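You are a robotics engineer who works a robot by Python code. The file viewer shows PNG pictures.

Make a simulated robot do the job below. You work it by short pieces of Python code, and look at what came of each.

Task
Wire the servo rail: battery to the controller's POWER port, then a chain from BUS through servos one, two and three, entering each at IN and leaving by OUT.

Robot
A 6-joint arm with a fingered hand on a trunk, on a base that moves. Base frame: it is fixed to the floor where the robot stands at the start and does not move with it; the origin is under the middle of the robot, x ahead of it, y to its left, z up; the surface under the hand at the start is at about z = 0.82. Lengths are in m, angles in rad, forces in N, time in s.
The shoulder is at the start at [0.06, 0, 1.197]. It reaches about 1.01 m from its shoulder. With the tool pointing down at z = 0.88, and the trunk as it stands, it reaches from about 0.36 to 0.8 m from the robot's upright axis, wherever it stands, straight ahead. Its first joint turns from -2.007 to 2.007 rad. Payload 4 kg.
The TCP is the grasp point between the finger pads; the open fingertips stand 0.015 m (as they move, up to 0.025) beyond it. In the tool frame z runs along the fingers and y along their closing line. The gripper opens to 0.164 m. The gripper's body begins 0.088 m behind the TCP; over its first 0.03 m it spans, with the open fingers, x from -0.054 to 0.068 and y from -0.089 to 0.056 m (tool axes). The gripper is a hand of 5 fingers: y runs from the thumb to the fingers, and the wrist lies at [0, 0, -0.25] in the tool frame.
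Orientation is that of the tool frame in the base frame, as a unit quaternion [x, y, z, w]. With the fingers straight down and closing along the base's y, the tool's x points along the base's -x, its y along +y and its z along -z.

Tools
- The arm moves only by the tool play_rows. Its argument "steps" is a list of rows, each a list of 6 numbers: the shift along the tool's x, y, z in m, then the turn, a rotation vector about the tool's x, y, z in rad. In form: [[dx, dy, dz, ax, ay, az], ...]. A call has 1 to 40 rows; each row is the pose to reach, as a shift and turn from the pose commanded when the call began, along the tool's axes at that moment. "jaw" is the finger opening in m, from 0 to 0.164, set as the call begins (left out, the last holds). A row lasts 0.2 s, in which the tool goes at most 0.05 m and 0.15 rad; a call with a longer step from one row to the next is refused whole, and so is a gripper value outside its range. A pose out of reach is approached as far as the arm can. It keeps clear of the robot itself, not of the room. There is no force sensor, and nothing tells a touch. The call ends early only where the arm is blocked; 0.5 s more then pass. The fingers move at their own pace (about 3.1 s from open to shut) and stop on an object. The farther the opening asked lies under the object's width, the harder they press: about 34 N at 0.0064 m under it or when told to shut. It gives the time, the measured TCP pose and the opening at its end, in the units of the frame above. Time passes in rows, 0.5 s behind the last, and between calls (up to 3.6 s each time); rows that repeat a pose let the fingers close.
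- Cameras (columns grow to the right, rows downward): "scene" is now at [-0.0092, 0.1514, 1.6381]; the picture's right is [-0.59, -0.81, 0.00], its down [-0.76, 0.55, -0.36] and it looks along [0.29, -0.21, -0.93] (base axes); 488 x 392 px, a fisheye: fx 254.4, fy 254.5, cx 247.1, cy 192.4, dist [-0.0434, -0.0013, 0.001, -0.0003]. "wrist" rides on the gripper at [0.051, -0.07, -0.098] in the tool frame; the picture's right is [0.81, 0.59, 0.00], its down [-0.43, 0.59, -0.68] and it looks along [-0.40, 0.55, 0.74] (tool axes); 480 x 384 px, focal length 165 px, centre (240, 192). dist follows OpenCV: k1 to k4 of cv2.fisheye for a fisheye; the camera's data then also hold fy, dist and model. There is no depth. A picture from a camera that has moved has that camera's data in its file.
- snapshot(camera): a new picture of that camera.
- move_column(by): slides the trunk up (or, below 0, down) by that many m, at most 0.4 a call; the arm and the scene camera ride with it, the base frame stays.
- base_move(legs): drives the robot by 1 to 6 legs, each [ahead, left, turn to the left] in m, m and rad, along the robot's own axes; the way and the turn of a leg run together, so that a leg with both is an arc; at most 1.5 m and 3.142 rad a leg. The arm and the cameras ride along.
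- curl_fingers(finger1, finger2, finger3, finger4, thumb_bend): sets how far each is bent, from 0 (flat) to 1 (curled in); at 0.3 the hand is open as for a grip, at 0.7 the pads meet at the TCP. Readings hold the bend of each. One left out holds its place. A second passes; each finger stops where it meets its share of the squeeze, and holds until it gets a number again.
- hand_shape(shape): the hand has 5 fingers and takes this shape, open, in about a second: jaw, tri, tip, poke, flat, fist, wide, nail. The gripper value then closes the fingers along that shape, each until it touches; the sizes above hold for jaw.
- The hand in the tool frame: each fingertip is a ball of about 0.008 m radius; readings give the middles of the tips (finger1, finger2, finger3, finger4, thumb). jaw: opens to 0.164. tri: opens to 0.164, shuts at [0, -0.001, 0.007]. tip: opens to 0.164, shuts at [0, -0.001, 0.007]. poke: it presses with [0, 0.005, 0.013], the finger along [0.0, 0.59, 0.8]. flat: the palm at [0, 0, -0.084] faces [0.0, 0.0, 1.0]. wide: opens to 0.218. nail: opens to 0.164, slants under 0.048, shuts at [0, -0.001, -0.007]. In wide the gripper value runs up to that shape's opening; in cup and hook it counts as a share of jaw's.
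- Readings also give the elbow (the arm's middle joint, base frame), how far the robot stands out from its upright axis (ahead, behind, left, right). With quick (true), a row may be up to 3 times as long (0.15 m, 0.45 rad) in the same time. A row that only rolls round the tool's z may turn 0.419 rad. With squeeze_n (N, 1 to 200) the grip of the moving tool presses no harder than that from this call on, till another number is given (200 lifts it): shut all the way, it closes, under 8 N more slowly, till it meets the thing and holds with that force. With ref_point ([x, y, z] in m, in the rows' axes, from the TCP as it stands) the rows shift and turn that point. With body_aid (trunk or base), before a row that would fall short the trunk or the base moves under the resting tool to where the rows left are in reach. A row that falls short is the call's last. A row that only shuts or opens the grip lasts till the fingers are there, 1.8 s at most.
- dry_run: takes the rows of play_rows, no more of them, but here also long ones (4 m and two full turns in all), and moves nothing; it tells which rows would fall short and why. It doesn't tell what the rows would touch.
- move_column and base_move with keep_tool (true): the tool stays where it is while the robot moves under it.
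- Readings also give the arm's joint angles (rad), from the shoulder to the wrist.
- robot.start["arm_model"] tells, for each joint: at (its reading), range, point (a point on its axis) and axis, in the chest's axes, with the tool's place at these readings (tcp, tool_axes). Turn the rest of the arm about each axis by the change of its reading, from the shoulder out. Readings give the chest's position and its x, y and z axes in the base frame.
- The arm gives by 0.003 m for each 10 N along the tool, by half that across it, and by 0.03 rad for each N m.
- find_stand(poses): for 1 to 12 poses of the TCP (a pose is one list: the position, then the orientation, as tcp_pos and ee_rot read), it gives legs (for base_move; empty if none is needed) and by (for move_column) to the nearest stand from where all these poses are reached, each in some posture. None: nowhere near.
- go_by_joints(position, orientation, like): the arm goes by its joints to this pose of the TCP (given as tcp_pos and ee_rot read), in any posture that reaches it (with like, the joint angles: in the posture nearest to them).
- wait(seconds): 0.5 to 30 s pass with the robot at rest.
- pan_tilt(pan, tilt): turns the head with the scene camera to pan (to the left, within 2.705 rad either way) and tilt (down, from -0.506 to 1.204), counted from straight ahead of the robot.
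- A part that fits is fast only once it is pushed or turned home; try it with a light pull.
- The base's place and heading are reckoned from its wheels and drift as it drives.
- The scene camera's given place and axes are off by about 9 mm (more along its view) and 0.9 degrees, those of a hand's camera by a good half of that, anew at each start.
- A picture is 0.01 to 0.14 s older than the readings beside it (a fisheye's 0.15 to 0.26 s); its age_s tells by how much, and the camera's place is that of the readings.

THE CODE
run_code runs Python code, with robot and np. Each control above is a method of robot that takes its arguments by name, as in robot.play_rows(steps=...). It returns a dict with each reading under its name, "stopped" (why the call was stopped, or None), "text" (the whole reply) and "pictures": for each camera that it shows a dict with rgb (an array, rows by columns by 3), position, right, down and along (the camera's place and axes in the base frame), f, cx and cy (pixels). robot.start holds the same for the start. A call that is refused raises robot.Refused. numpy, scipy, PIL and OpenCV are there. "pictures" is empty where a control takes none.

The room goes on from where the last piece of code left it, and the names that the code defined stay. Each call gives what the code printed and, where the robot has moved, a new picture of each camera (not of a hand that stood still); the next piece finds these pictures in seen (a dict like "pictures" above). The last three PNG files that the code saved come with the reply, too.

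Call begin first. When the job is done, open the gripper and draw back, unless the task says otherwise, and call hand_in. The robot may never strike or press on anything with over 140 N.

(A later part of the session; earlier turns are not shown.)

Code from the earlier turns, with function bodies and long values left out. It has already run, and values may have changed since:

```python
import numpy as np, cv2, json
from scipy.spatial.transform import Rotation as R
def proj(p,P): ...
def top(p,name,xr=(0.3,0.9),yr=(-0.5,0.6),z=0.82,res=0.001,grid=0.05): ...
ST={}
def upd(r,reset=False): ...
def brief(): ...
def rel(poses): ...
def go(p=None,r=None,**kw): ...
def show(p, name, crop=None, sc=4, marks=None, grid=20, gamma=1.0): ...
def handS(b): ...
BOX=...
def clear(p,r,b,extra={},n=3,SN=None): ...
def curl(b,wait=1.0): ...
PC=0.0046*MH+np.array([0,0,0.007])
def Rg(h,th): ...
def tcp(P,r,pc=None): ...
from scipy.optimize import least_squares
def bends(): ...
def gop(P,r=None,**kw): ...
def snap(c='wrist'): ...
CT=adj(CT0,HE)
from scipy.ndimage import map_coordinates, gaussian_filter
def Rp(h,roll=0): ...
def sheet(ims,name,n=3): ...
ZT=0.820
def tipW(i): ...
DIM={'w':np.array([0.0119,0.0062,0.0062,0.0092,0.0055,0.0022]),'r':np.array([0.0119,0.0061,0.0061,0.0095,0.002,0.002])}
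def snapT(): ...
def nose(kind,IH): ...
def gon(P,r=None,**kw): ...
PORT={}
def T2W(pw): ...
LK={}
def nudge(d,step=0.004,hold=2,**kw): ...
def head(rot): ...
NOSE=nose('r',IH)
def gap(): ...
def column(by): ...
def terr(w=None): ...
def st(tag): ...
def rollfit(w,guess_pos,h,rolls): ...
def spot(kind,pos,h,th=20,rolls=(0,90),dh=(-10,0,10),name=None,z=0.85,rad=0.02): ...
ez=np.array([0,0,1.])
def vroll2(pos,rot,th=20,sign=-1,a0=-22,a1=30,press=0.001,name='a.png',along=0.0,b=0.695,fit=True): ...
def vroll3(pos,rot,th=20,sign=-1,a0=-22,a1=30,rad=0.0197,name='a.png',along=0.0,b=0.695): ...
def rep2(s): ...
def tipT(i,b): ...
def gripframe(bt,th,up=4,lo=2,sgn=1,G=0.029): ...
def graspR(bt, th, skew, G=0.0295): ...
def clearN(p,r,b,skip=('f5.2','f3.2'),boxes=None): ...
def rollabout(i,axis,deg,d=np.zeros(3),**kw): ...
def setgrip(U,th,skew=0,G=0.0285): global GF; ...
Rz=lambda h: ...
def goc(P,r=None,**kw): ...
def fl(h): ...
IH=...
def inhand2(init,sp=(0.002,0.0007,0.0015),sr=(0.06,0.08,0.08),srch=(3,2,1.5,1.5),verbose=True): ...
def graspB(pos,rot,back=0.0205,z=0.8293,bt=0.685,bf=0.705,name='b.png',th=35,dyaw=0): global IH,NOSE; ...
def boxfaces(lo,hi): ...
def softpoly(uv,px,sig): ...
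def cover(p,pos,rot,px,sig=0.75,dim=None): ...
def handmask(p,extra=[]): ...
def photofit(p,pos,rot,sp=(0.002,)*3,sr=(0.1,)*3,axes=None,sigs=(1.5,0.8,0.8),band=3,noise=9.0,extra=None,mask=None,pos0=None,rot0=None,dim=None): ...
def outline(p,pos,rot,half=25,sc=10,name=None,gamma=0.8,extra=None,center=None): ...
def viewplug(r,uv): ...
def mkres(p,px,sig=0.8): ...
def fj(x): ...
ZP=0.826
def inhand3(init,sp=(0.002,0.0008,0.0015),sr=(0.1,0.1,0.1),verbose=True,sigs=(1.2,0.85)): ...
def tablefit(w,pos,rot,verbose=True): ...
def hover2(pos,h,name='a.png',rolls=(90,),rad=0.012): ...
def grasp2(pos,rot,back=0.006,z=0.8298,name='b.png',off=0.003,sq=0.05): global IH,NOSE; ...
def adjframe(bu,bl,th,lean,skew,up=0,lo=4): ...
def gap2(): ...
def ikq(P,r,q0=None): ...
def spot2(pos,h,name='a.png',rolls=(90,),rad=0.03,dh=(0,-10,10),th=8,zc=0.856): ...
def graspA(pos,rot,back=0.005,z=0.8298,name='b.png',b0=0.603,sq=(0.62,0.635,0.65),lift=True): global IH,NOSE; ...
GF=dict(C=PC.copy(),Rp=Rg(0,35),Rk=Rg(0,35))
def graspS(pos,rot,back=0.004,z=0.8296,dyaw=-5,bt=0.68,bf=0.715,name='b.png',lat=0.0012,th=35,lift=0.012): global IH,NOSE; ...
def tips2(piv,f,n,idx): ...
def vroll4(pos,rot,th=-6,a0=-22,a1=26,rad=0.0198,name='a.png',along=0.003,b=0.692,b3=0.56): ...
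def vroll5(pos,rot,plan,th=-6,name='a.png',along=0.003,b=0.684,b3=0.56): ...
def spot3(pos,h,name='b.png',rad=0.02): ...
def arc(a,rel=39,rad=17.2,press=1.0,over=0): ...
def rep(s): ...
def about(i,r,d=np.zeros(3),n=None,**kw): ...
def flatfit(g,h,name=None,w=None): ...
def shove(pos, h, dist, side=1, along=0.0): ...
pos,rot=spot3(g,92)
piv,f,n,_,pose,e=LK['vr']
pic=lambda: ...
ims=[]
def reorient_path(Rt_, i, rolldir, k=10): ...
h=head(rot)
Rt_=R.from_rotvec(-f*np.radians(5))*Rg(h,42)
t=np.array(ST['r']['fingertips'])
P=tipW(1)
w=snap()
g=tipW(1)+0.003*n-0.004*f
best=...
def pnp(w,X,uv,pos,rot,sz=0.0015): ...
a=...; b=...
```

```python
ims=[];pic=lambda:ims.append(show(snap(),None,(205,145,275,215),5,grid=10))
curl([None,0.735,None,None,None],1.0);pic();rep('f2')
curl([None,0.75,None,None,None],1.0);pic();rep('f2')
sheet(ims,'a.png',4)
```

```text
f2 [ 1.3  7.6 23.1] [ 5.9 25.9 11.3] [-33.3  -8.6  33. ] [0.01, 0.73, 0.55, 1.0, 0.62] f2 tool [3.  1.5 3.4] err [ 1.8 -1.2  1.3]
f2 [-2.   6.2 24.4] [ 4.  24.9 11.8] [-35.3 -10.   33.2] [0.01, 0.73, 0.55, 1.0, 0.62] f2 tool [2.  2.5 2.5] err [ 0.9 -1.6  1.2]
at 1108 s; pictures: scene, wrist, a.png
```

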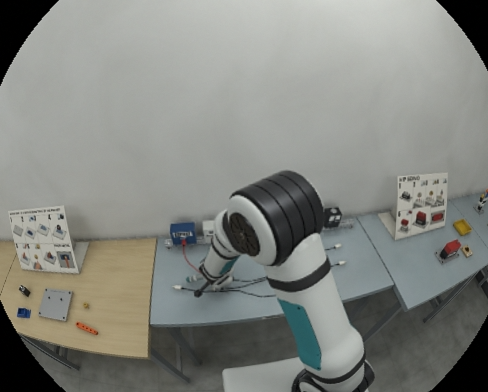

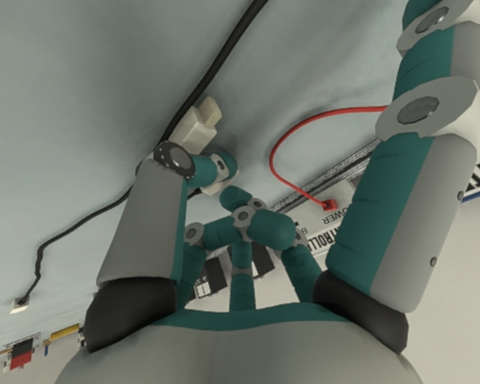

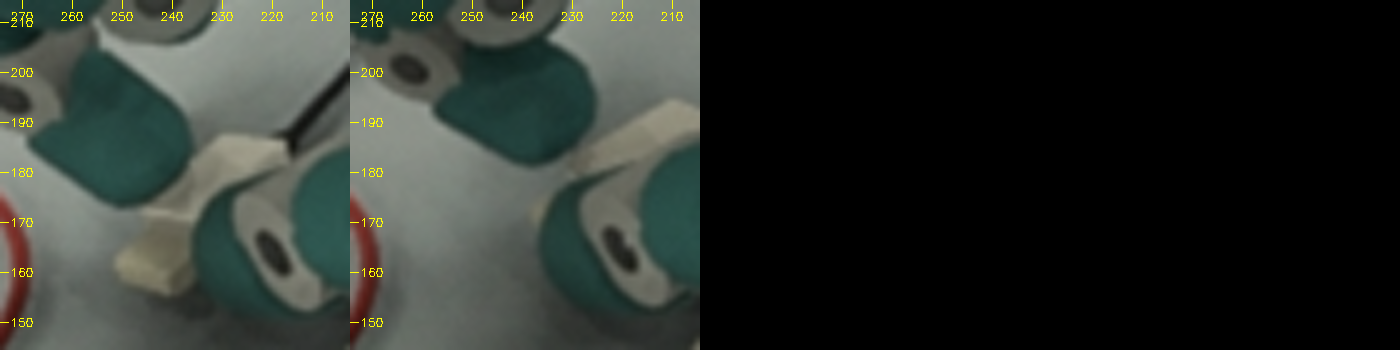

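```python
go(ST['cp']+[0.004,0,0.03],quiet=True,margin=-6,step=0.006)
curl([None,0.55,0.55,None,0.55],2.5);print(ST['r']['bend'])
gop([0.57,0.17,0.90],Rg(95,5),hold=2,quiet=True);w=snap()
top(w,'a.png',(0.44,0.68),(0.04,0.30),0.826,0.0003)
```

```text
[0.01, 0.55, 0.55, 1.0, 0.56]
at 1115 s; pictures: scene, wrist, a.png
```

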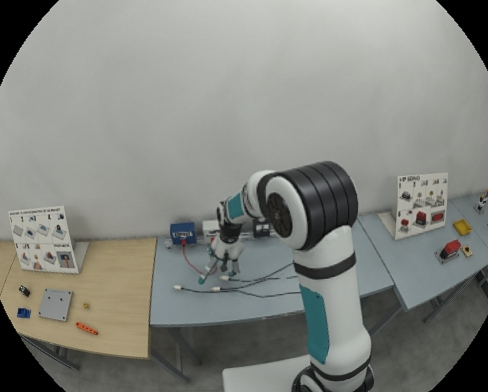

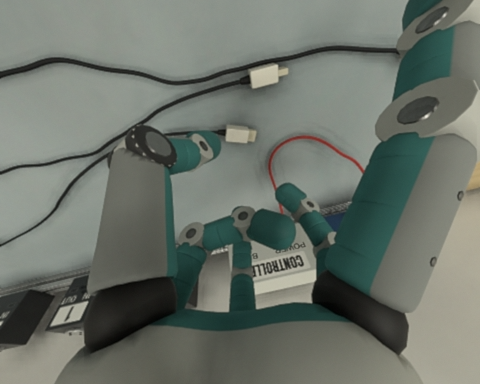

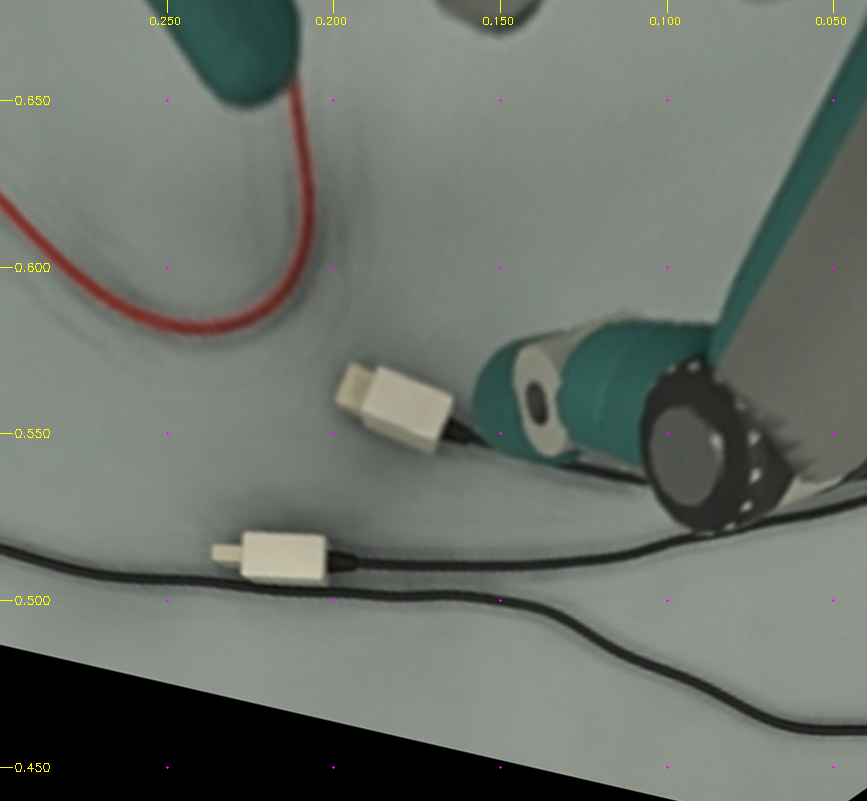

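```python
curl([0,0,0.62,None,0.62],3.0)
def tablefit(w,pos,rot,verbose=True,roll=None):
    if roll is None: roll=-90 if abs(abs(rot.as_euler('xyz',degrees=True)[0])-90)<45 else 0
    rot=Rp(head(rot),roll);pos=np.r_[pos[:2],ZP+(0.0008 if roll==0 else 0)]
    a,b,inf=photofit(w,pos,rot,sp=(0.003,0.003,0.0005),sr=(0.03,0.15,0.01) if roll else (0.15,0.01,0.15))
    if verbose: print('on table',a,b.as_euler('xyz',degrees=True).round(1),round(inf['rms'],1))
    return a,b
pos,rot=spot('w',np.array([0.557,0.179,0.826]),68,th=30,rolls=(0,),z=0.85);w=snap();pos,rot=tablefit(w,pos,rot);outline(w,pos,rot,name='a.png');brief()
```

```text
plug [0.555  0.1774 0.8264] rpy [ 0.2 -1.3 67.6] score 0.4
on table [0.5534 0.1772 0.8282] [-7.3  1.8 65.7] 8.4
t 1121.3 p [0.543  0.1625 0.853 ] err [ 0.     -0.0032 -0.0054] rerr [ 0.0323 -0.0465 -0.0115] w 0.0985 stop None J [-0.094, 0.546, 0.0, 2.159, 1.356, 0.496, -1.08]
at 1121 s; pictures: scene, wrist, a.png
```

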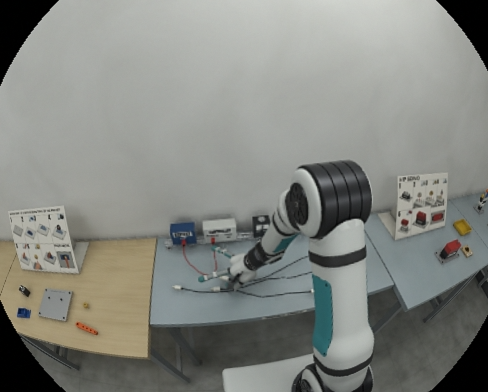

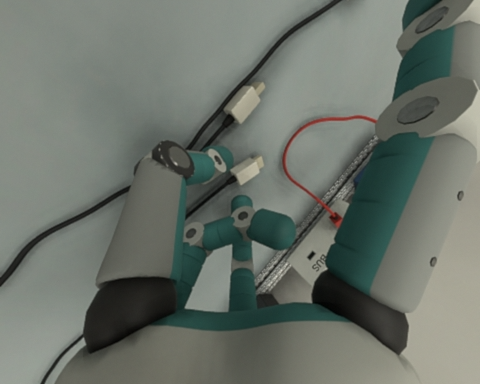

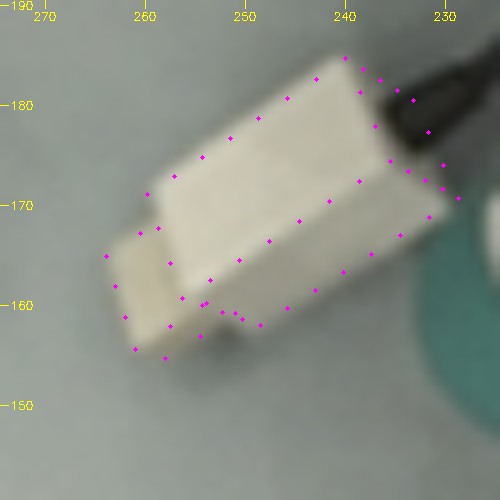

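```python
nudge([0,0,0.025],hold=3);column(-0.25)
DFLAT=np.array([0.01195,0.0064,0.0058,0.0088,0.0055,0.0022]);DEDGE=DIM['w'].copy();DIM['w']=DFLAT
def tablefit(w,pos,rot,verbose=True,roll=None):
    if roll is None: roll=-90 if abs(abs(rot.as_euler('xyz',degrees=True)[0])-90)<45 else 0
    rot=Rp(head(rot),roll);pos=np.r_[pos[:2],ZP]
    a,b,inf=photofit(w,pos,rot,sp=(0.003,0.003,0.0005),sr=(0.03,0.15,0.01) if roll else (0.15,0.01,0.15),dim=DEDGE if roll else DFLAT)
    if verbose: print('on table',a,b.as_euler('xyz',degrees=True).round(1),round(inf['rms'],1))
    return a,b
def graspF(pos,rot,back=0.003,z=0.8296,dyaw=-4,lean=4,bt=0.68,bf=0.715,name='b.png',lat=0.0008,th=35,lift=0.012,roll=0,o3=0.635):
    global IH,NOSE
    h=head(rot);f,l=fl(h);r=R.from_rotvec(-f*np.radians(lean))*Rg(h+dyaw,th);P=np.r_[pos[:2],z]-back*f+lat*l
    gop(P+[0,0,0.018]+0.002*l,r,quiet=True,hold=1,step=0.008);e1=terr()
    curl([None,None,o3,None,None],0);curl([None,None,None,None,bt],0.5)
    gop(P+[0,0,0.0045]+0.0025*l-e1,r,hold=2,margin=-3,step=0.004,quiet=True);e2=terr()
    e=0.4*e1+0.6*e2;print('track err',e1*1000,e2*1000)
    gop(P-e+0.0025*l,r,hold=1,margin=-5,step=0.004,quiet=True);e3=terr();e[2]=0.5*e[2]+0.5*e3[2]
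    gop(P-e,r,hold=2,margin=-5,step=0.004,quiet=True)
    tt=lambda:[(np.array([f,l,ez])@(tipW(i)-np.r_[pos[:2],ZT])*1000).round(1) for i in (4,2)]+[ST['r']['bend'],gap()]
    w0=snap();print('err',(terr(w0)-e)*1000,'tips',*tt())
    p0,r0,_=photofit(w0,pos,Rp(h,roll),sp=(0.003,0.003,0.0005),sr=(0.02,0.02,0.06),sigs=(2,1.2,0.85));ims=[outline(w0,p0,r0,22,9)]
    curl([None,None,bf,None,None],1.0);print('tips',*tt())
    w1=snap();p1,r1,inf=photofit(w1,p0,r0,sp=(0.002,0.002,0.0008),sr=(0.06,0.04,0.1),sigs=(2,1.2,0.85));ims.append(outline(w1,p1,r1,22,9));print('closed',p1,r1.as_euler('xyz',degrees=True).round(1))
    tp_,tr=T2W(w1);IH=(tr.inv().apply(p1-tp_),tr.inv()*r1)
    go(ST['cp']+[0,0,lift],step=0.004,margin=-5,hold=2,quiet=True)
    IH,p,q=inhand3(IH,sr=(0.06,0.06,0.1));ims.append(outline(q,*IH,22,9));NOSE=nose('w',IH);print(ST['r']['bend'],gap())
    sheet(ims,name,3)
pos,rot=spot('w',pos,67,th=35,rolls=(0,),z=0.848);w=snap();pos,rot=tablefit(w,pos,rot);outline(w,pos,rot,name='a.png');brief()
graspF(pos,rot)
```

```text
chest [0.1362, -0.1249, 0.884] []
t 1128.5 p [0.5405 0.1616 0.8781] err [-0.0011 -0.0023 -0.0008] rerr [0. 0. 0.] w 0.0985 stop None J [-0.094, 0.012, 0.0, 2.026, 0.641, 0.89, -0.19]
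plug [0.5559 0.1782 0.8263] rpy [-0.7 -1.2 66.4] score 0.52
on table [0.5557 0.1781 0.827 ] [-4.9  1.4 66.4] 7.5
t 1129.4 p [0.5378 0.1626 0.8566] err [-0.0011 -0.0009  0.0002] rerr [-0.0026 -0.0028 -0.0035] w 0.0985 stop None J [-0.075, 0.038, 0.0, 2.07, 0.73, 0.864, -0.274]
track err [-1.7269 -0.0639  0.0591] [-1.5992 -0.8467 -0.8507]
err [-0.0908 -0.8461  0.2815] tips [-3.6 13.1 10.4] [ -6.4 -21.3  10.1] [0.01, 0.02, 0.63, 1.0, 0.67] 34.5
tips [ 0.3  9.  10.8] [  2.3 -15.5  10.3] [0.01, 0.02, 0.64, 1.0, 0.7] 24.6
closed [0.5613 0.181  0.825 ] [-1.9  6.  80.7]
in hand: rel tips [ 8.2 -0.8 -6.9] rpy [12.6 11.1  9.8] nose [ 30.7  -3.  -12.1] n 626 rms 14.7 line [-2.  24.5  5.6] sd [0.8 0.5 0.7]
[0.01, 0.02, 0.62, 1.0, 0.7] 25.2
at 1139 s; pictures: scene, wrist, a.png, b.png
```

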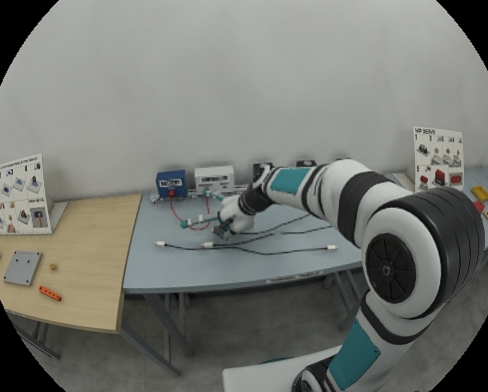

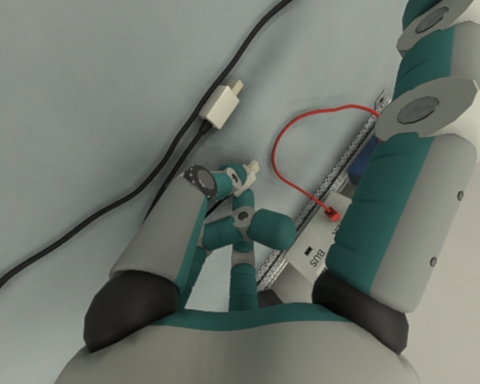

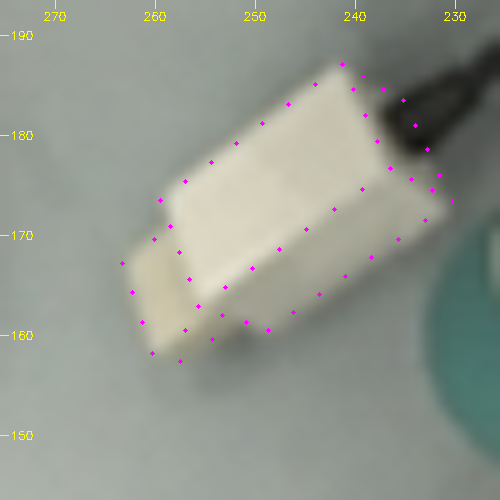

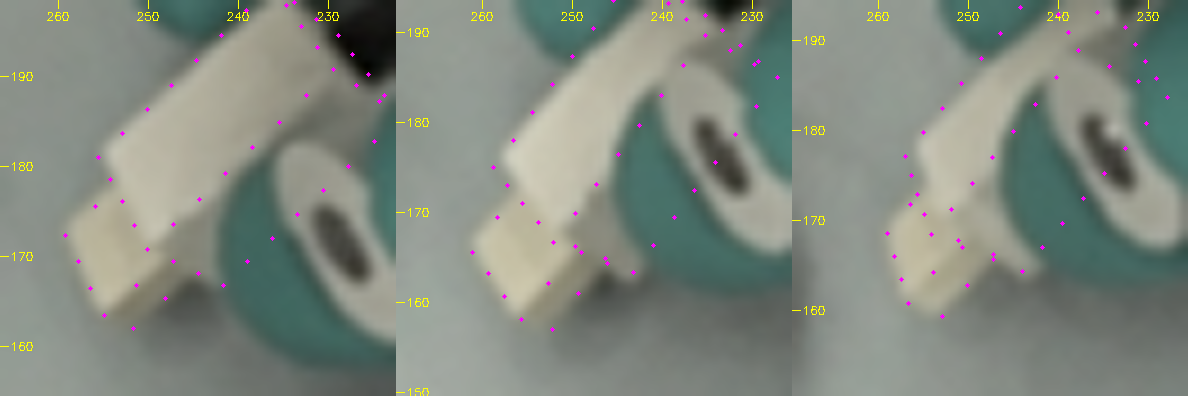

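```python
def handmask(p,extra=[]):
    im=gaussian_filter(p['rgb'].astype(float),(0.6,0.6,0));teal=(im[...,1]>1.22*im[...,0]+2)&(im[...,2]>1.12*im[...,0])
    m=(teal|(im.max(2)<38)|(im[...,0]>1.5*im[...,1]+5)).astype(np.uint8)
    S,N=handS(p['bends']);t=np.array(p['tips']);V_,U=np.mgrid[:384,:480];PX=np.stack([U,V_],-1).astype(float);D=[]
    for i in range(5):
        k=[j for j,n_ in enumerate(N) if n_ in('f%d.1'%(i+1),'f%d.2'%(i+1))];C=S[k,:3].copy();C+=(t[i]-C[-1])*np.linspace(0.3,1,len(C))[:,None]
        uv=proj(CT,C);rad=0.0105*165/((C-CT['position'])@CT['along'])
        D.append(np.min([np.linalg.norm(PX-c,axis=2)-r_ for c,r_ in zip(uv[::2].tolist()+[uv[-1]],rad[::2].tolist()+[rad[-1]])],0))
    D=np.array(D);own=D.argmin(0)
    for i in (4,1,0):
        sel=teal&(D[i]<1.5)&((own==i)|(D[i]<-3));pts=np.argwhere(sel)[:,::-1]
        if len(pts)>10 and p['bends'][i]>0.45: cv2.fillConvexPoly(m,cv2.convexHull(pts.astype(np.int32)),1)
    m=cv2.dilate(m,cv2.getStructuringElement(cv2.MORPH_ELLIPSE,(3,3)))
    return m>0
nudge([0,0,0.02],margin=-5)
p,q=snapT();G=GF['Rp'];t=q['tips'];mid=(t[2]+t[4])/2;ims=[]
M=handmask(q);qq=dict(q);qq['rgb']=q['rgb'].copy();qq['rgb'][M]//=3;ims.append(show(qq,None,(225,150,269,194),9))
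for rpy in ((0,0,8),(10,10,10),(-10,10,10)):
    r0=G.inv()*R.from_euler('xyz',rpy,degrees=True);ih,p,q=inhand3((mid+G.inv().apply([0.001,0,-0.003]),r0),sr=(0.2,0.2,0.2),sp=(0.003,0.001,0.002),sigs=(2,1.2,0.85));ims.append(outline(q,*ih,22,9))
IH=ih;sheet(ims,'a.png',2);print(gap(),ST['r']['bend'])
```

```text
in hand: rel tips [ 7.4  0.8 -5.1] rpy [13.4 14.   5.5] nose [ 29.7  -2.9 -11.4] n 475 rms 9.9 line [-2.  24.5  5.6] sd [0.9 0.5 1. ]
in hand: rel tips [ 7.2  0.8 -5. ] rpy [13.9 12.9  6.7] nose [ 29.6  -2.5 -10.9] n 483 rms 9.7 line [-2.  24.5  5.6] sd [1.  0.5 1. ]
in hand: rel tips [ 7.3  0.8 -5.1] rpy [13.3 13.7  5.8] nose [ 29.7  -2.8 -11.2] n 479 rms 9.3 line [-2.  24.5  5.6] sd [1.  0.6 1. ]
25.2 [0.01, 0.02, 0.62, 1.0, 0.7]
at 1141 s; pictures: scene, wrist, a.png
```

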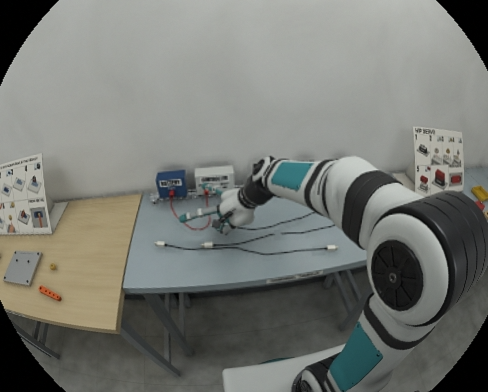

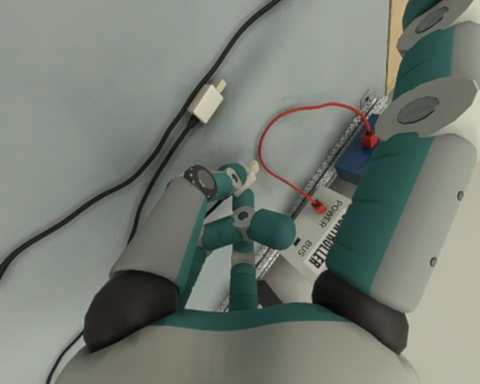

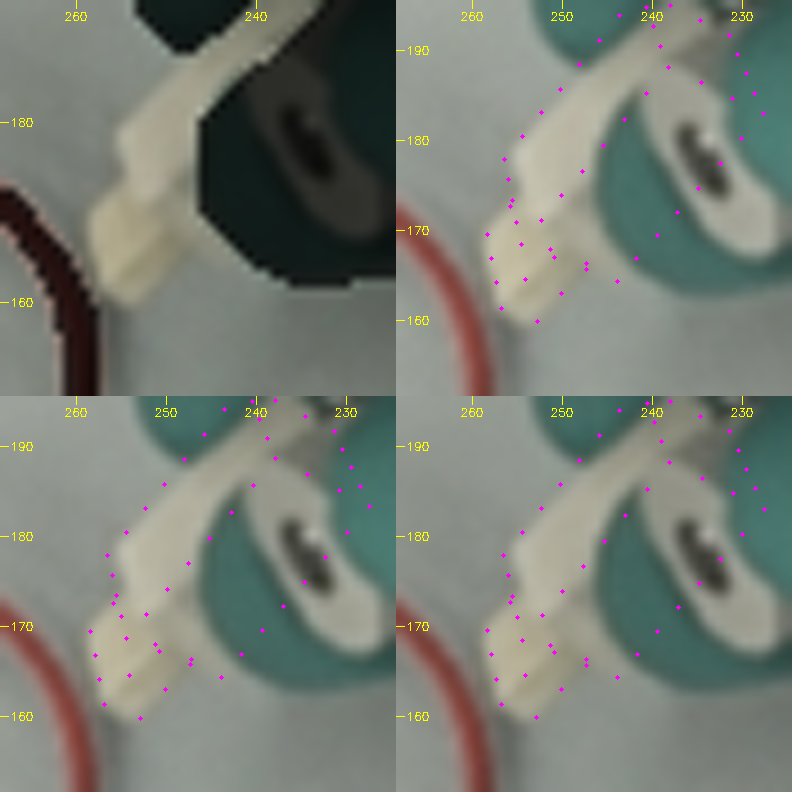

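```python
NOSE=nose('w',IH)
def Rins(h=0,pitch=0,roll=0): return R.from_euler('xyz',[roll,pitch,h],degrees=True)*IH[1].inv()
def refit(sr=(0.08,0.08,0.08),sp=(0.002,0.001,0.0015),sigs=(1.5,0.85)):
    global IH,NOSE
    IH,p,q=inhand3(IH,sr=sr,sp=sp,sigs=sigs);NOSE=nose('w',IH);LK['im']=outline(q,*IH,22,9);return p,q
ims=[]
for P,hh in (([0.59,0.19,0.875],55),([0.64,0.17,0.875],30),([0.675,0.15,0.872],8)):
    gon(P,Rins(hh),step=0.008,astep=0.06,quiet=True);refit();ims.append(LK['im'])
gon(PORT['BUS']+[-0.04,0,0],Rins(0),step=0.008,astep=0.06,hold=2);refit();ims.append(LK['im'])
print(clear(tcp(PORT['BUS']+[0.005,0,0],Rins(0),NOSE),Rins(0),bends(),n=4),gap(),ST['r']['bend'])
sheet(ims,'a.png',2)
```

```text
in hand: rel tips [ 5.8  0.9 -4.7] rpy [16.7  2.7 16. ] nose [28.   0.7 -7.1] n 493 rms 8.9 line [-1.9 25.1  6.1] sd [0.8 0.5 0.8]
in hand: rel tips [ 5.5  1.1 -4.9] rpy [17.   2.3 14.7] nose [27.9  0.4 -7.2] n 479 rms 10.4 line [-1.9 25.1  6.1] sd [0.6 0.5 0.8]
in hand: rel tips [ 5.3  2.  -5.8] rpy [17.9 -0.1  9.7] nose [28.1 -0.4 -7.3] n 473 rms 10.3 line [-1.9 25.1  6.1] sd [0.7 0.5 0.9]
Traceback (most recent call last):
  File "code146", line 9, in <module>
    gon(PORT['BUS']+[-0.04,0,0],Rins(0),step=0.008,astep=0.06,hold=2);refit();ims.append(LK['im'])
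    ~~~^^^^^^^^^^^^^^^^^^^^^^^^^^^^^^^^^^^^^^^^^^^^^^^^^^^^^^^^^^^^^^
  File "code33", line 5, in gon
    return go(tcp(P,r,NOSE),r,**kw)
  File "code4", line 48, in go
    return path([(ST['cp'] if p is None else p,ST['cR'] if r is None else r)],**kw)
  File "code23", line 5, in path
    if c[0]<margin: raise RuntimeError('clearance %s'%(c,))
                    ^^^^^^^^^^^^^^^^^^^^^^^^^^^^^^^^^^^^^^^
RuntimeError: clearance (np.float64(-6.6), 'ctl', 'f1.2')
at 1147 s; pictures: scene, wrist
```

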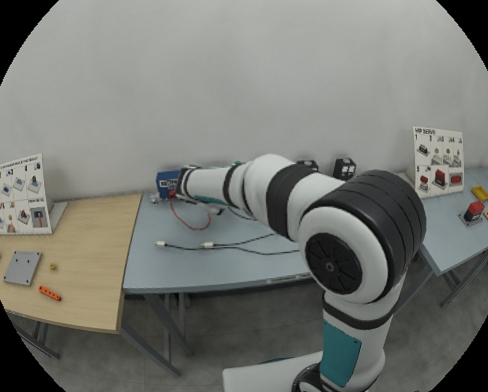

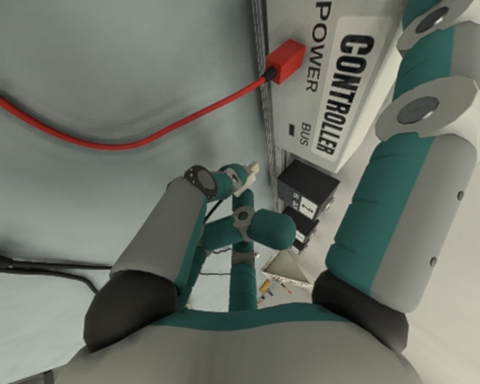

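```python
sheet(ims,'a.png',3);b=bends()
for pitch in (0,-5,-10,-14):
    for roll in (0,3):
        for yaw in (0,4):
            r=Rins(yaw,pitch,roll);print(pitch,roll,yaw,[(float(a),b_,c) for a,b_,c in clearN(tcp(PORT['BUS']+[0.005,0,0],r,NOSE),r,b)[:3]])
print(np.round(b,3),ST['r']['fingertips'][0])
```

```text
0 0 0 [(-1.7, 'ctl', 'f1.2'), (5.8, 'wall', 'f1.2'), (33.8, 'bat', 'cam')]
0 0 4 [(-4.3, 'ctl', 'f1.2'), (11.6, 'wall', 'f1.2'), (39.9, 'rail', 'f5.1')]
0 3 0 [(1.8, 'ctl', 'f1.2'), (5.8, 'wall', 'f1.2'), (38.4, 'bat', 'cam')]
0 3 4 [(-0.8, 'ctl', 'f1.2'), (11.4, 'wall', 'f1.2'), (41.3, 'rail', 'f5.1')]
-5 0 0 [(-0.2, 'ctl', 'f1.2'), (10.9, 'wall', 'f1.2'), (36.2, 'rail', 'f5.1')]
-5 0 4 [(-2.1, 'ctl', 'f1.2'), (16.7, 'wall', 'f1.2'), (38.3, 'rail', 'f5.1')]
-5 3 0 [(3.1, 'ctl', 'f1.2'), (11.2, 'wall', 'f1.2'), (37.7, 'rail', 'f5.1')]
-5 3 4 [(2.1, 'ctl', 'f1.2'), (16.9, 'wall', 'f1.2'), (39.7, 'rail', 'f5.1')]
-10 0 0 [(1.9, 'ctl', 'f1.2'), (16.3, 'wall', 'f1.2'), (34.4, 'rail', 'f5.1')]
-10 0 4 [(1.9, 'ctl', 'f1.2'), (22.1, 'wall', 'f1.2'), (36.6, 'rail', 'f5.1')]
-10 3 0 [(6.1, 'ctl', 'f1.2'), (17.0, 'wall', 'f1.2'), (36.0, 'rail', 'f5.1')]
-10 3 4 [(6.1, 'ctl', 'f1.2'), (22.6, 'wall', 'f1.2'), (38.0, 'rail', 'f5.1')]
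-14 0 0 [(4.8, 'ctl', 'f1.2'), (20.9, 'wall', 'f1.2'), (33.0, 'rail', 'f5.1')]
-14 0 4 [(4.8, 'ctl', 'f1.2'), (26.7, 'wall', 'f1.2'), (35.2, 'rail', 'f5.1')]
-14 3 0 [(8.9, 'ctl', 'f1.2'), (21.9, 'wall', 'f1.2'), (34.5, 'rail', 'f5.1')]
-14 3 4 [(8.9, 'ctl', 'f1.2'), (27.5, 'wall', 'f1.2'), (36.7, 'rail', 'f5.1')]
[0.005 0.015 0.65  1.    0.705] [0.1112, -0.0356, -0.0103]
at 1147 s; pictures: a.png
```

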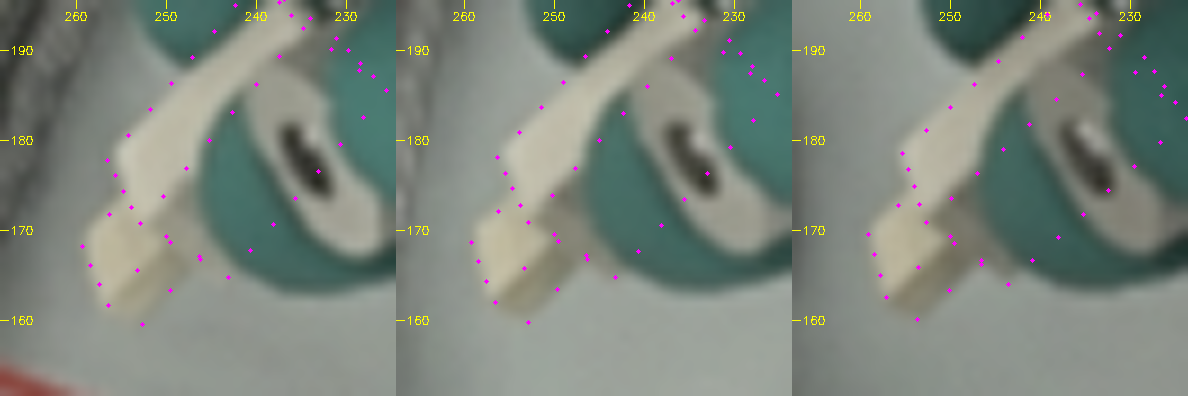

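```python
G=GF['Rp'];r=(R.from_euler('xyz',[0,0,15],degrees=True))*(G.inv()*R.from_euler('xyz',[14,10,10],degrees=True)).inv()
t=np.array(ST['r']['fingertips']);mid=(t[2]+t[4])/2
print(clear(tcp([0.63,0.13,0.8295],r,mid),r,bends(),n=3),clearN(tcp([0.63,0.13,0.8295],r,mid),r,bends())[:2])
go(tcp([0.63,0.13,0.86],r,mid),r,step=0.008,astep=0.06,quiet=True);ims=[];FR=[]
go(tcp([0.63,0.13,0.838],r,mid),r,step=0.004,hold=1,quiet=True,margin=-3);e=terr()
for z in (0.836,0.833,0.8315,0.830,0.829):
    go(tcp(np.array([0.63,0.13,z])-e,r,mid),r,step=0.003,quiet=True,margin=-6);p,q=snapT();FR.append((p,q))
    print(z,(tipW(4)-[0.63,0.13,ZT])*1000,(tipW(2)-[0.63,0.13,ZT])*1000,ST['r']['bend'],(terr(p)-e)*1000);ims.append(show(q,None,(225,152,269,196),9,grid=10,gamma=0.8))
sheet(ims,'a.png',3)
```

```text
[(np.float64(2.0), 'table', 'f5.2'), (np.float64(38.6), 'ctl', 'f2.2'), (np.float64(56.0), 's2', 'f2.2')] [(np.float64(6.4), 'table', 'f5.1'), (np.float64(38.6), 'ctl', 'f2.2')]
0.836 [-1.8896 13.5514 15.2372] [  3.4907 -11.812   15.1621] [0.01, 0.02, 0.62, 1.0, 0.71] [ 0.249   0.6289 -0.5288]
0.833 [-3.2685 13.1704 13.3521] [  2.1367 -12.1877  13.2356] [0.01, 0.02, 0.62, 1.0, 0.71] [-0.7233  0.2387  0.7911]
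0.8315 [-3.4028 13.7378 12.3521] [  2.0023 -11.6203  12.2356] [0.01, 0.02, 0.62, 1.0, 0.71] [-1.      0.5673  0.5478]
0.83 [-2.4498 13.4346 12.0521] [  2.9553 -11.9234  11.9356] [0.01, 0.02, 0.62, 1.0, 0.71] [0.252  0.4386 1.0304]
0.829 [-2.5693 13.6966 12.4453] [  1.5888 -11.2025  12.6814] [0.01, 0.02, 0.62, 1.0, 0.71] [-1.1639  1.1595  2.3511]
at 1153 s; pictures: scene, wrist, a.png
```

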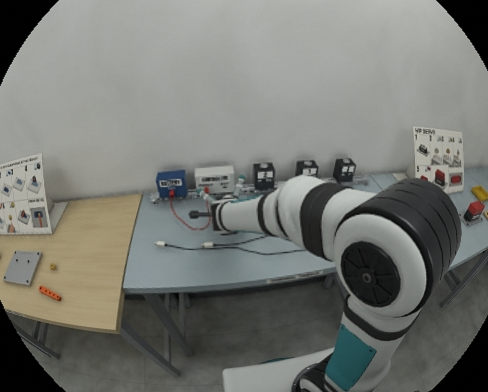

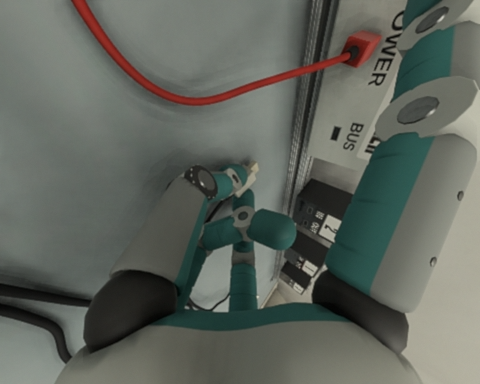

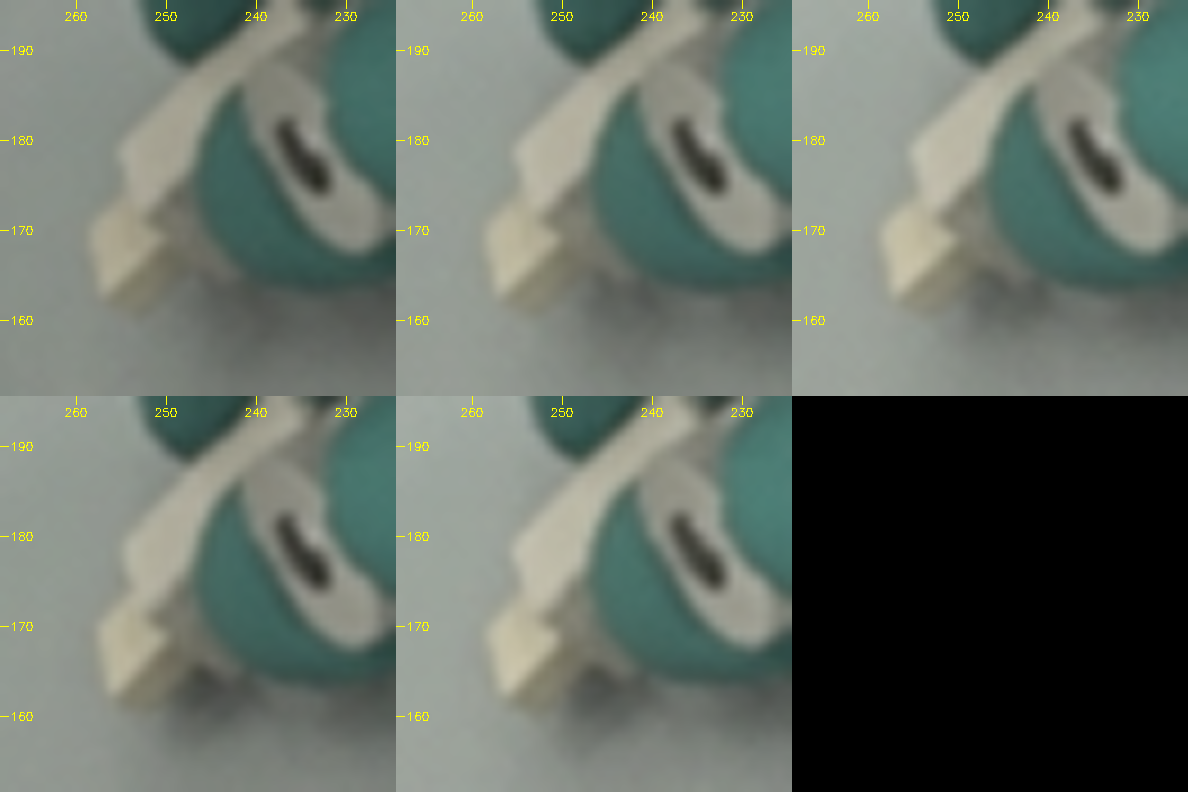

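```python
import inspect
p,q=snapT();tp_,tr=T2W(p)
pos=tp_+tr.apply(IH[0]);rot=tr*IH[1]
print(pos,rot.as_euler('xyz',degrees=True))
ims=[]
for zz in (0.8272,0.826,0.828):
    a,b,inf=photofit(p,np.r_[pos[:2],zz],Rp(head(rot),0),sp=(0.003,0.003,0.0005),sr=(0.02,0.01,0.15))
    ih=(tr.inv().apply(a-tp_),tr.inv()*b);G=Rg(0,35);t=q['tips'];mid=(t[2]+t[4])/2
    print(zz,a,b.as_euler('xyz',degrees=True).round(1),inf['rms'],inf['cost'],'rel tips',G.apply(ih[0]-mid)*1000,(G*ih[1]).as_euler('xyz',degrees=True))
    ims.append(outline(p,a,b,22,9))
sheet(ims,'a.png',3)
print(tipW(2),tipW(4),ST['r']['bend'],gap())
show(p,'b.png',None,2)
```

```text
[0.6343 0.1329 0.8262] [  3.4951 -10.0219  17.2872]
0.8272 [0.6357 0.1308 0.8268] [-0.8 -1.7 19.1] 9.3247607910902 208.3118272619427 rel tips [ 6.548  -0.5069 -6.9035] [14.0287  7.4885 13.5666]
0.826 [0.637  0.1296 0.8259] [-1.  -1.4 18.6] 9.284963463915819 206.75049891935123 rel tips [ 7.4076 -1.6118 -8.3754] [13.7411  7.8802 13.1022]
0.828 [0.6341 0.1324 0.828 ] [-0.5 -1.9 19.2] 9.36724966145778 210.05711862049048 rel tips [ 5.4473  0.9227 -5.1051] [14.3018  7.23   13.5014]
[0.6316 0.1188 0.8327] [0.6274 0.1437 0.8324] [0.01, 0.02, 0.62, 1.0, 0.71] 25.2
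at 1153 s; pictures: a.png, b.png
```

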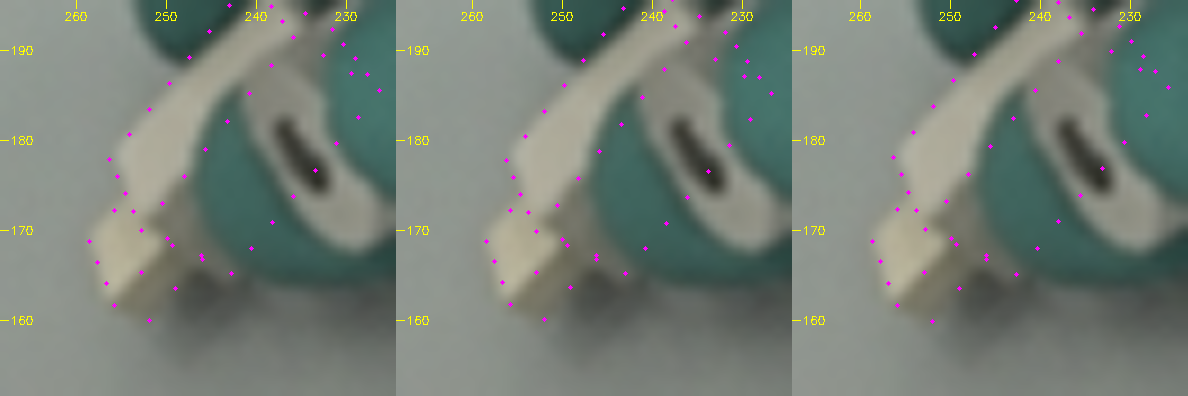

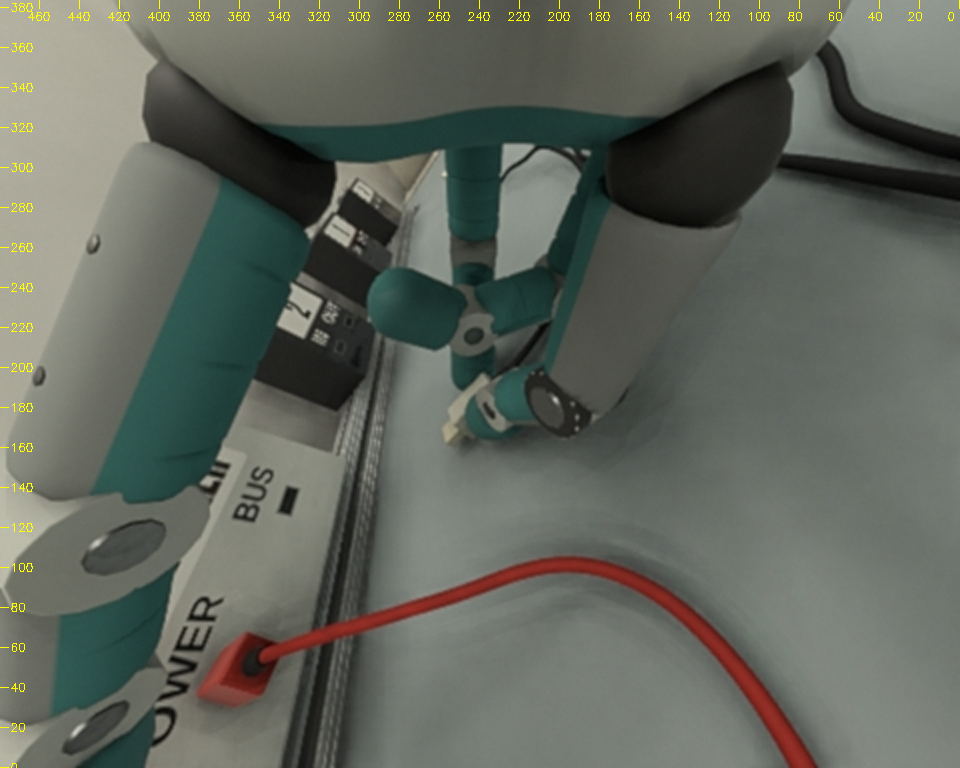

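```python
a,b,inf=photofit(p,np.r_[pos[:2],0.8285],Rp(head(rot),0),sp=(0.003,0.003,0.0005),sr=(0.02,0.01,0.15))
IH=(tr.inv().apply(a-tp_),tr.inv()*b)
nudge([0,0,0.02],margin=-5)
def inhand4(init,sy=0.0005,sl=(0.08,0.07),sr=(0.15,0.15,0.15),sp=(0.003,0.003,0.003),verbose=True,sigs=(1.5,0.85),pq=None,y0=0.0):
    p,q=pq or snapT();t=q['tips'];mid=(t[2]+t[4])/2;ln=(t[4]-t[2])/np.linalg.norm(t[4]-t[2]);G=Rg(0,35)
    def ex(pos,rot):
        m=rot.inv().apply(mid-pos);l=rot.inv().apply(ln);return np.array([(m[1]-y0)/sy,l[0]/sl[0],l[2]/sl[1]])
    pos,rot,inf=photofit(q,*init,sp=sp,sr=sr,sigs=sigs,extra=ex)
    if verbose: print('in hand: tips in plug',(rot.inv().apply(mid-pos)*1000).round(1),'line',np.degrees(rot.inv().apply(ln)[[0,2]]).round(1),'rpy',(G*rot).as_euler('xyz',degrees=True).round(1),'nose',(G.apply(nose('w',(pos,rot))-PC)*1000).round(1),'rms',round(inf['rms'],1),'cost',round(inf['cost'],1),'sd',np.degrees(np.sqrt(np.diag(inf['cov'])[3:])).round(1),'gap',gap())
    return (pos,rot),p,q
pq=snapT();ims=[];G=Rg(0,35);sols=[]
for e in [(14,7.5,13),(13.5,13.5,6),(14,10,9),(17,0,10)]:
    r_=G.inv()*R.from_euler('xyz',e,degrees=True);N=nose('w',IH);ini=(N-r_.apply([0.0208,0,0]),r_)
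    ih,p,q=inhand4(ini,pq=pq);ims.append(outline(q,*ih,22,7));sols.append(ih)
sheet(ims,'a.png',4)
```

```text
in hand: tips in plug [-5.5  0.4  5.9] line [ 6.1 -4. ] rpy [18.4  1.1  8. ] nose [27.9 -0.7 -7.2] rms 7.4 cost 155.9 sd [0.8 0.6 0.9] gap 25.6
in hand: tips in plug [-5.5  0.3  5.9] line [ 5.9 -4. ] rpy [18.4  1.2  7.9] nose [27.9 -0.7 -7.2] rms 7.4 cost 157.5 sd [0.8 0.6 0.9] gap 25.6
in hand: tips in plug [-5.5  0.3  5.9] line [ 6. -4.] rpy [18.4  1.2  7.9] nose [27.9 -0.7 -7.2] rms 7.4 cost 156.2 sd [0.8 0.6 0.9] gap 25.6
in hand: tips in plug [-5.5  0.4  6. ] line [ 6.1 -4. ] rpy [18.4  1.   8. ] nose [27.9 -0.7 -7.2] rms 7.4 cost 155.0 sd [0.8 0.6 0.9] gap 25.6
at 1154 s; pictures: scene, wrist, a.png
```

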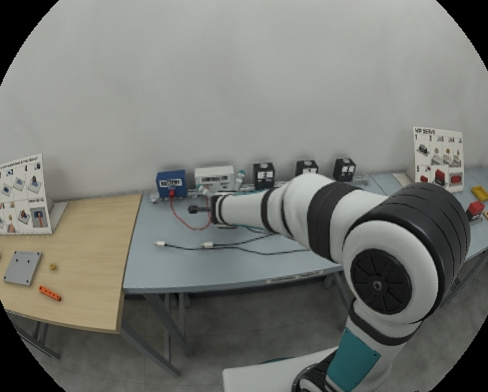

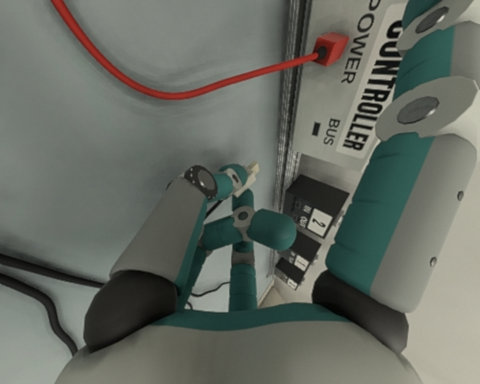

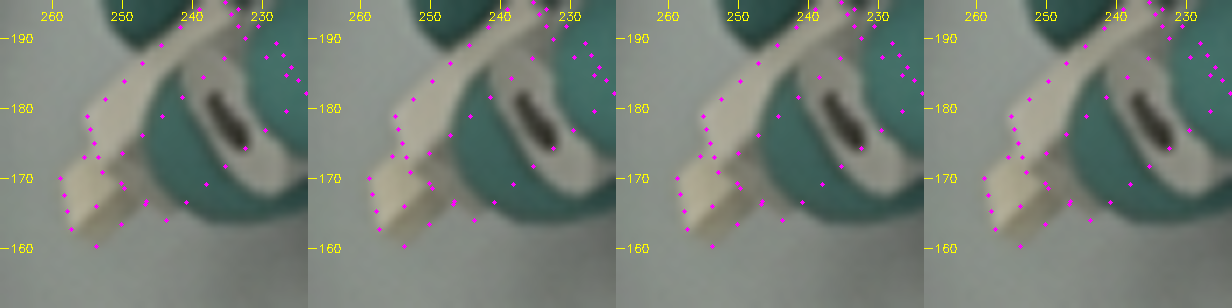

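```python
IH=sols[0];NOSE=nose('w',IH)
B=bends();print(B)
for h,pi,ro in [(0,0,0),(0,-3,0),(0,-5,0),(0,-5,2),(0,-7,2),(0,-5,4),(2,-5,3),(-2,-5,3)]:
    r=Rins(h,pi,ro)
    print((h,pi,ro),[clearN(tcp(PORT['BUS']+[d,0,0],r,NOSE),r,B)[:2] for d in (-0.004,0.004)])
print(BOX)
```

```text
[np.float64(0.005), np.float64(0.015), np.float64(0.65), np.float64(1.0), np.float64(0.705)]
(0, 0, 0) [[(np.float64(-6.9), 'ctl', 'f1.2'), (np.float64(18.0), 'wall', 'f1.2')], [(np.float64(-4.3), 'ctl', 'f1.2'), (np.float64(10.0), 'wall', 'f1.2')]]
(0, -3, 0) [[(np.float64(-4.4), 'ctl', 'f1.2'), (np.float64(21.0), 'wall', 'f1.2')], [(np.float64(-3.3), 'ctl', 'f1.2'), (np.float64(13.0), 'wall', 'f1.2')]]
(0, -5, 0) [[(np.float64(-2.7), 'ctl', 'f1.2'), (np.float64(23.1), 'wall', 'f1.2')], [(np.float64(-2.6), 'ctl', 'f1.2'), (np.float64(15.1), 'wall', 'f1.2')]]
(0, -5, 2) [[(np.float64(0.2), 'ctl', 'f1.2'), (np.float64(23.3), 'wall', 'f1.2')], [(np.float64(0.2), 'ctl', 'f1.2'), (np.float64(15.3), 'wall', 'f1.2')]]
(0, -7, 2) [[(np.float64(1.7), 'ctl', 'f1.2'), (np.float64(25.5), 'wall', 'f1.2')], [(np.float64(1.7), 'ctl', 'f1.2'), (np.float64(17.5), 'wall', 'f1.2')]]
(0, -5, 4) [[(np.float64(3.0), 'ctl', 'f1.2'), (np.float64(23.6), 'wall', 'f1.2')], [(np.float64(3.0), 'ctl', 'f1.2'), (np.float64(15.6), 'wall', 'f1.2')]]
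(2, -5, 3) [[(np.float64(1.6), 'ctl', 'f1.2'), (np.float64(26.3), 'wall', 'f1.2')], [(np.float64(1.6), 'ctl', 'f1.2'), (np.float64(18.3), 'wall', 'f1.2')]]
(-2, -5, 3) [[(np.float64(1.6), 'ctl', 'f1.2'), (np.float64(20.6), 'wall', 'f1.2')], [(np.float64(2.2), 'ctl', 'f1.2'), (np.float64(12.6), 'wall', 'f1.2')]]
{'table': ([0.385, -1.5, 0.7], [0.9, 1.5, 0.82]), 'wall': ([0.801, -2, 0], [1.2, 2, 2]), 'rail': ([0.727, -0.42, 0.82], [0.78, 0.42, 0.847]), 'bat': ([0.727, 0.28, 0.84], [0.777, 0.379, 0.923]), 'ctl': ([0.727, 0.112, 0.84], [0.777, 0.247, 0.923]), 's2': ([0.727, -0.025, 0.84], [0.777, 0.043, 0.928]), 's1': ([0.727, -0.186, 0.84], [0.777, -0.118, 0.928]), 's3': ([0.727, -0.346, 0.84], [0.777, -0.277, 0.928])}
at 1154 s; pictures: none, as the robot has not moved
```

```python
for pi in (-10,-15,-20,-25):
    r=Rins(15,pi,2);c=np.array([0.62,0.13,0.8272])
    p_=tcp(c,r,IH[0])
    print(pi,clearN(p_,r,B)[:2],clear(p_,r,B,n=1),robot.dry_run(steps=rel([(p_,r)]))['text'][:80])
    r=Rins(0,pi,2);N2=IH[0]+r.inv().apply([0.0208,0,0])
    print('    at port',[clearN(tcp(PORT['BUS']+[d,0,0],r,N2),r,B)[:2] for d in (0.004,)])
brief()
```

```text
-10 [(np.float64(6.7), 'table', 'f5.1'), (np.float64(56.0), 'ctl', 'f2.2')] [(np.float64(3.5), 'table', 'f5.2')] every row is in reach
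fingertips at the last pose, as now bent (base frame): [[0
    at port [[(np.float64(7.5), 'ctl', 'f1.2'), (np.float64(21.3), 'wall', 'f1.2')]]
-15 [(np.float64(4.6), 'table', 'f4.0'), (np.float64(65.4), 'ctl', 'f2.2')] [(np.float64(3.0), 'table', 'f5.2')] every row is in reach
fingertips at the last pose, as now bent (base frame): [[0
    at port [[(np.float64(12.5), 'ctl', 'f1.2'), (np.float64(27.6), 'wall', 'f1.2')]]
-20 [(np.float64(-1.3), 'table', 'f4.0'), (np.float64(74.5), 'ctl', 'f1.2')] [(np.float64(-1.3), 'table', 'f4.0')] would fall short: row 1 (row 1: joint 6 at its end (1 is at the shoulder); short
    at port [[(np.float64(17.0), 'ctl', 'f1.2'), (np.float64(34.4), 'wall', 'f1.2')]]
-25 [(np.float64(-7.2), 'table', 'f4.0'), (np.float64(81.4), 'ctl', 'f1.2')] [(np.float64(-7.2), 'table', 'f4.0')] would fall short: row 1 (row 1: joint 6 at its end (1 is at the shoulder); short
    at port [[(np.float64(20.8), 'ctl', 'f1.2'), (np.float64(34.2), 'table', 'f4.0')]]
t 1154.2 p [0.6264 0.1374 0.8568] err [-0.0001 -0.0018 -0.0008] rerr [-0.0018 -0.0037  0.0013] w 0.1014 stop None J [-0.394, 0.063, 0.0, 2.152, -1.215, 0.393, 2.505]
at 1154 s; pictures: scene, wrist
```

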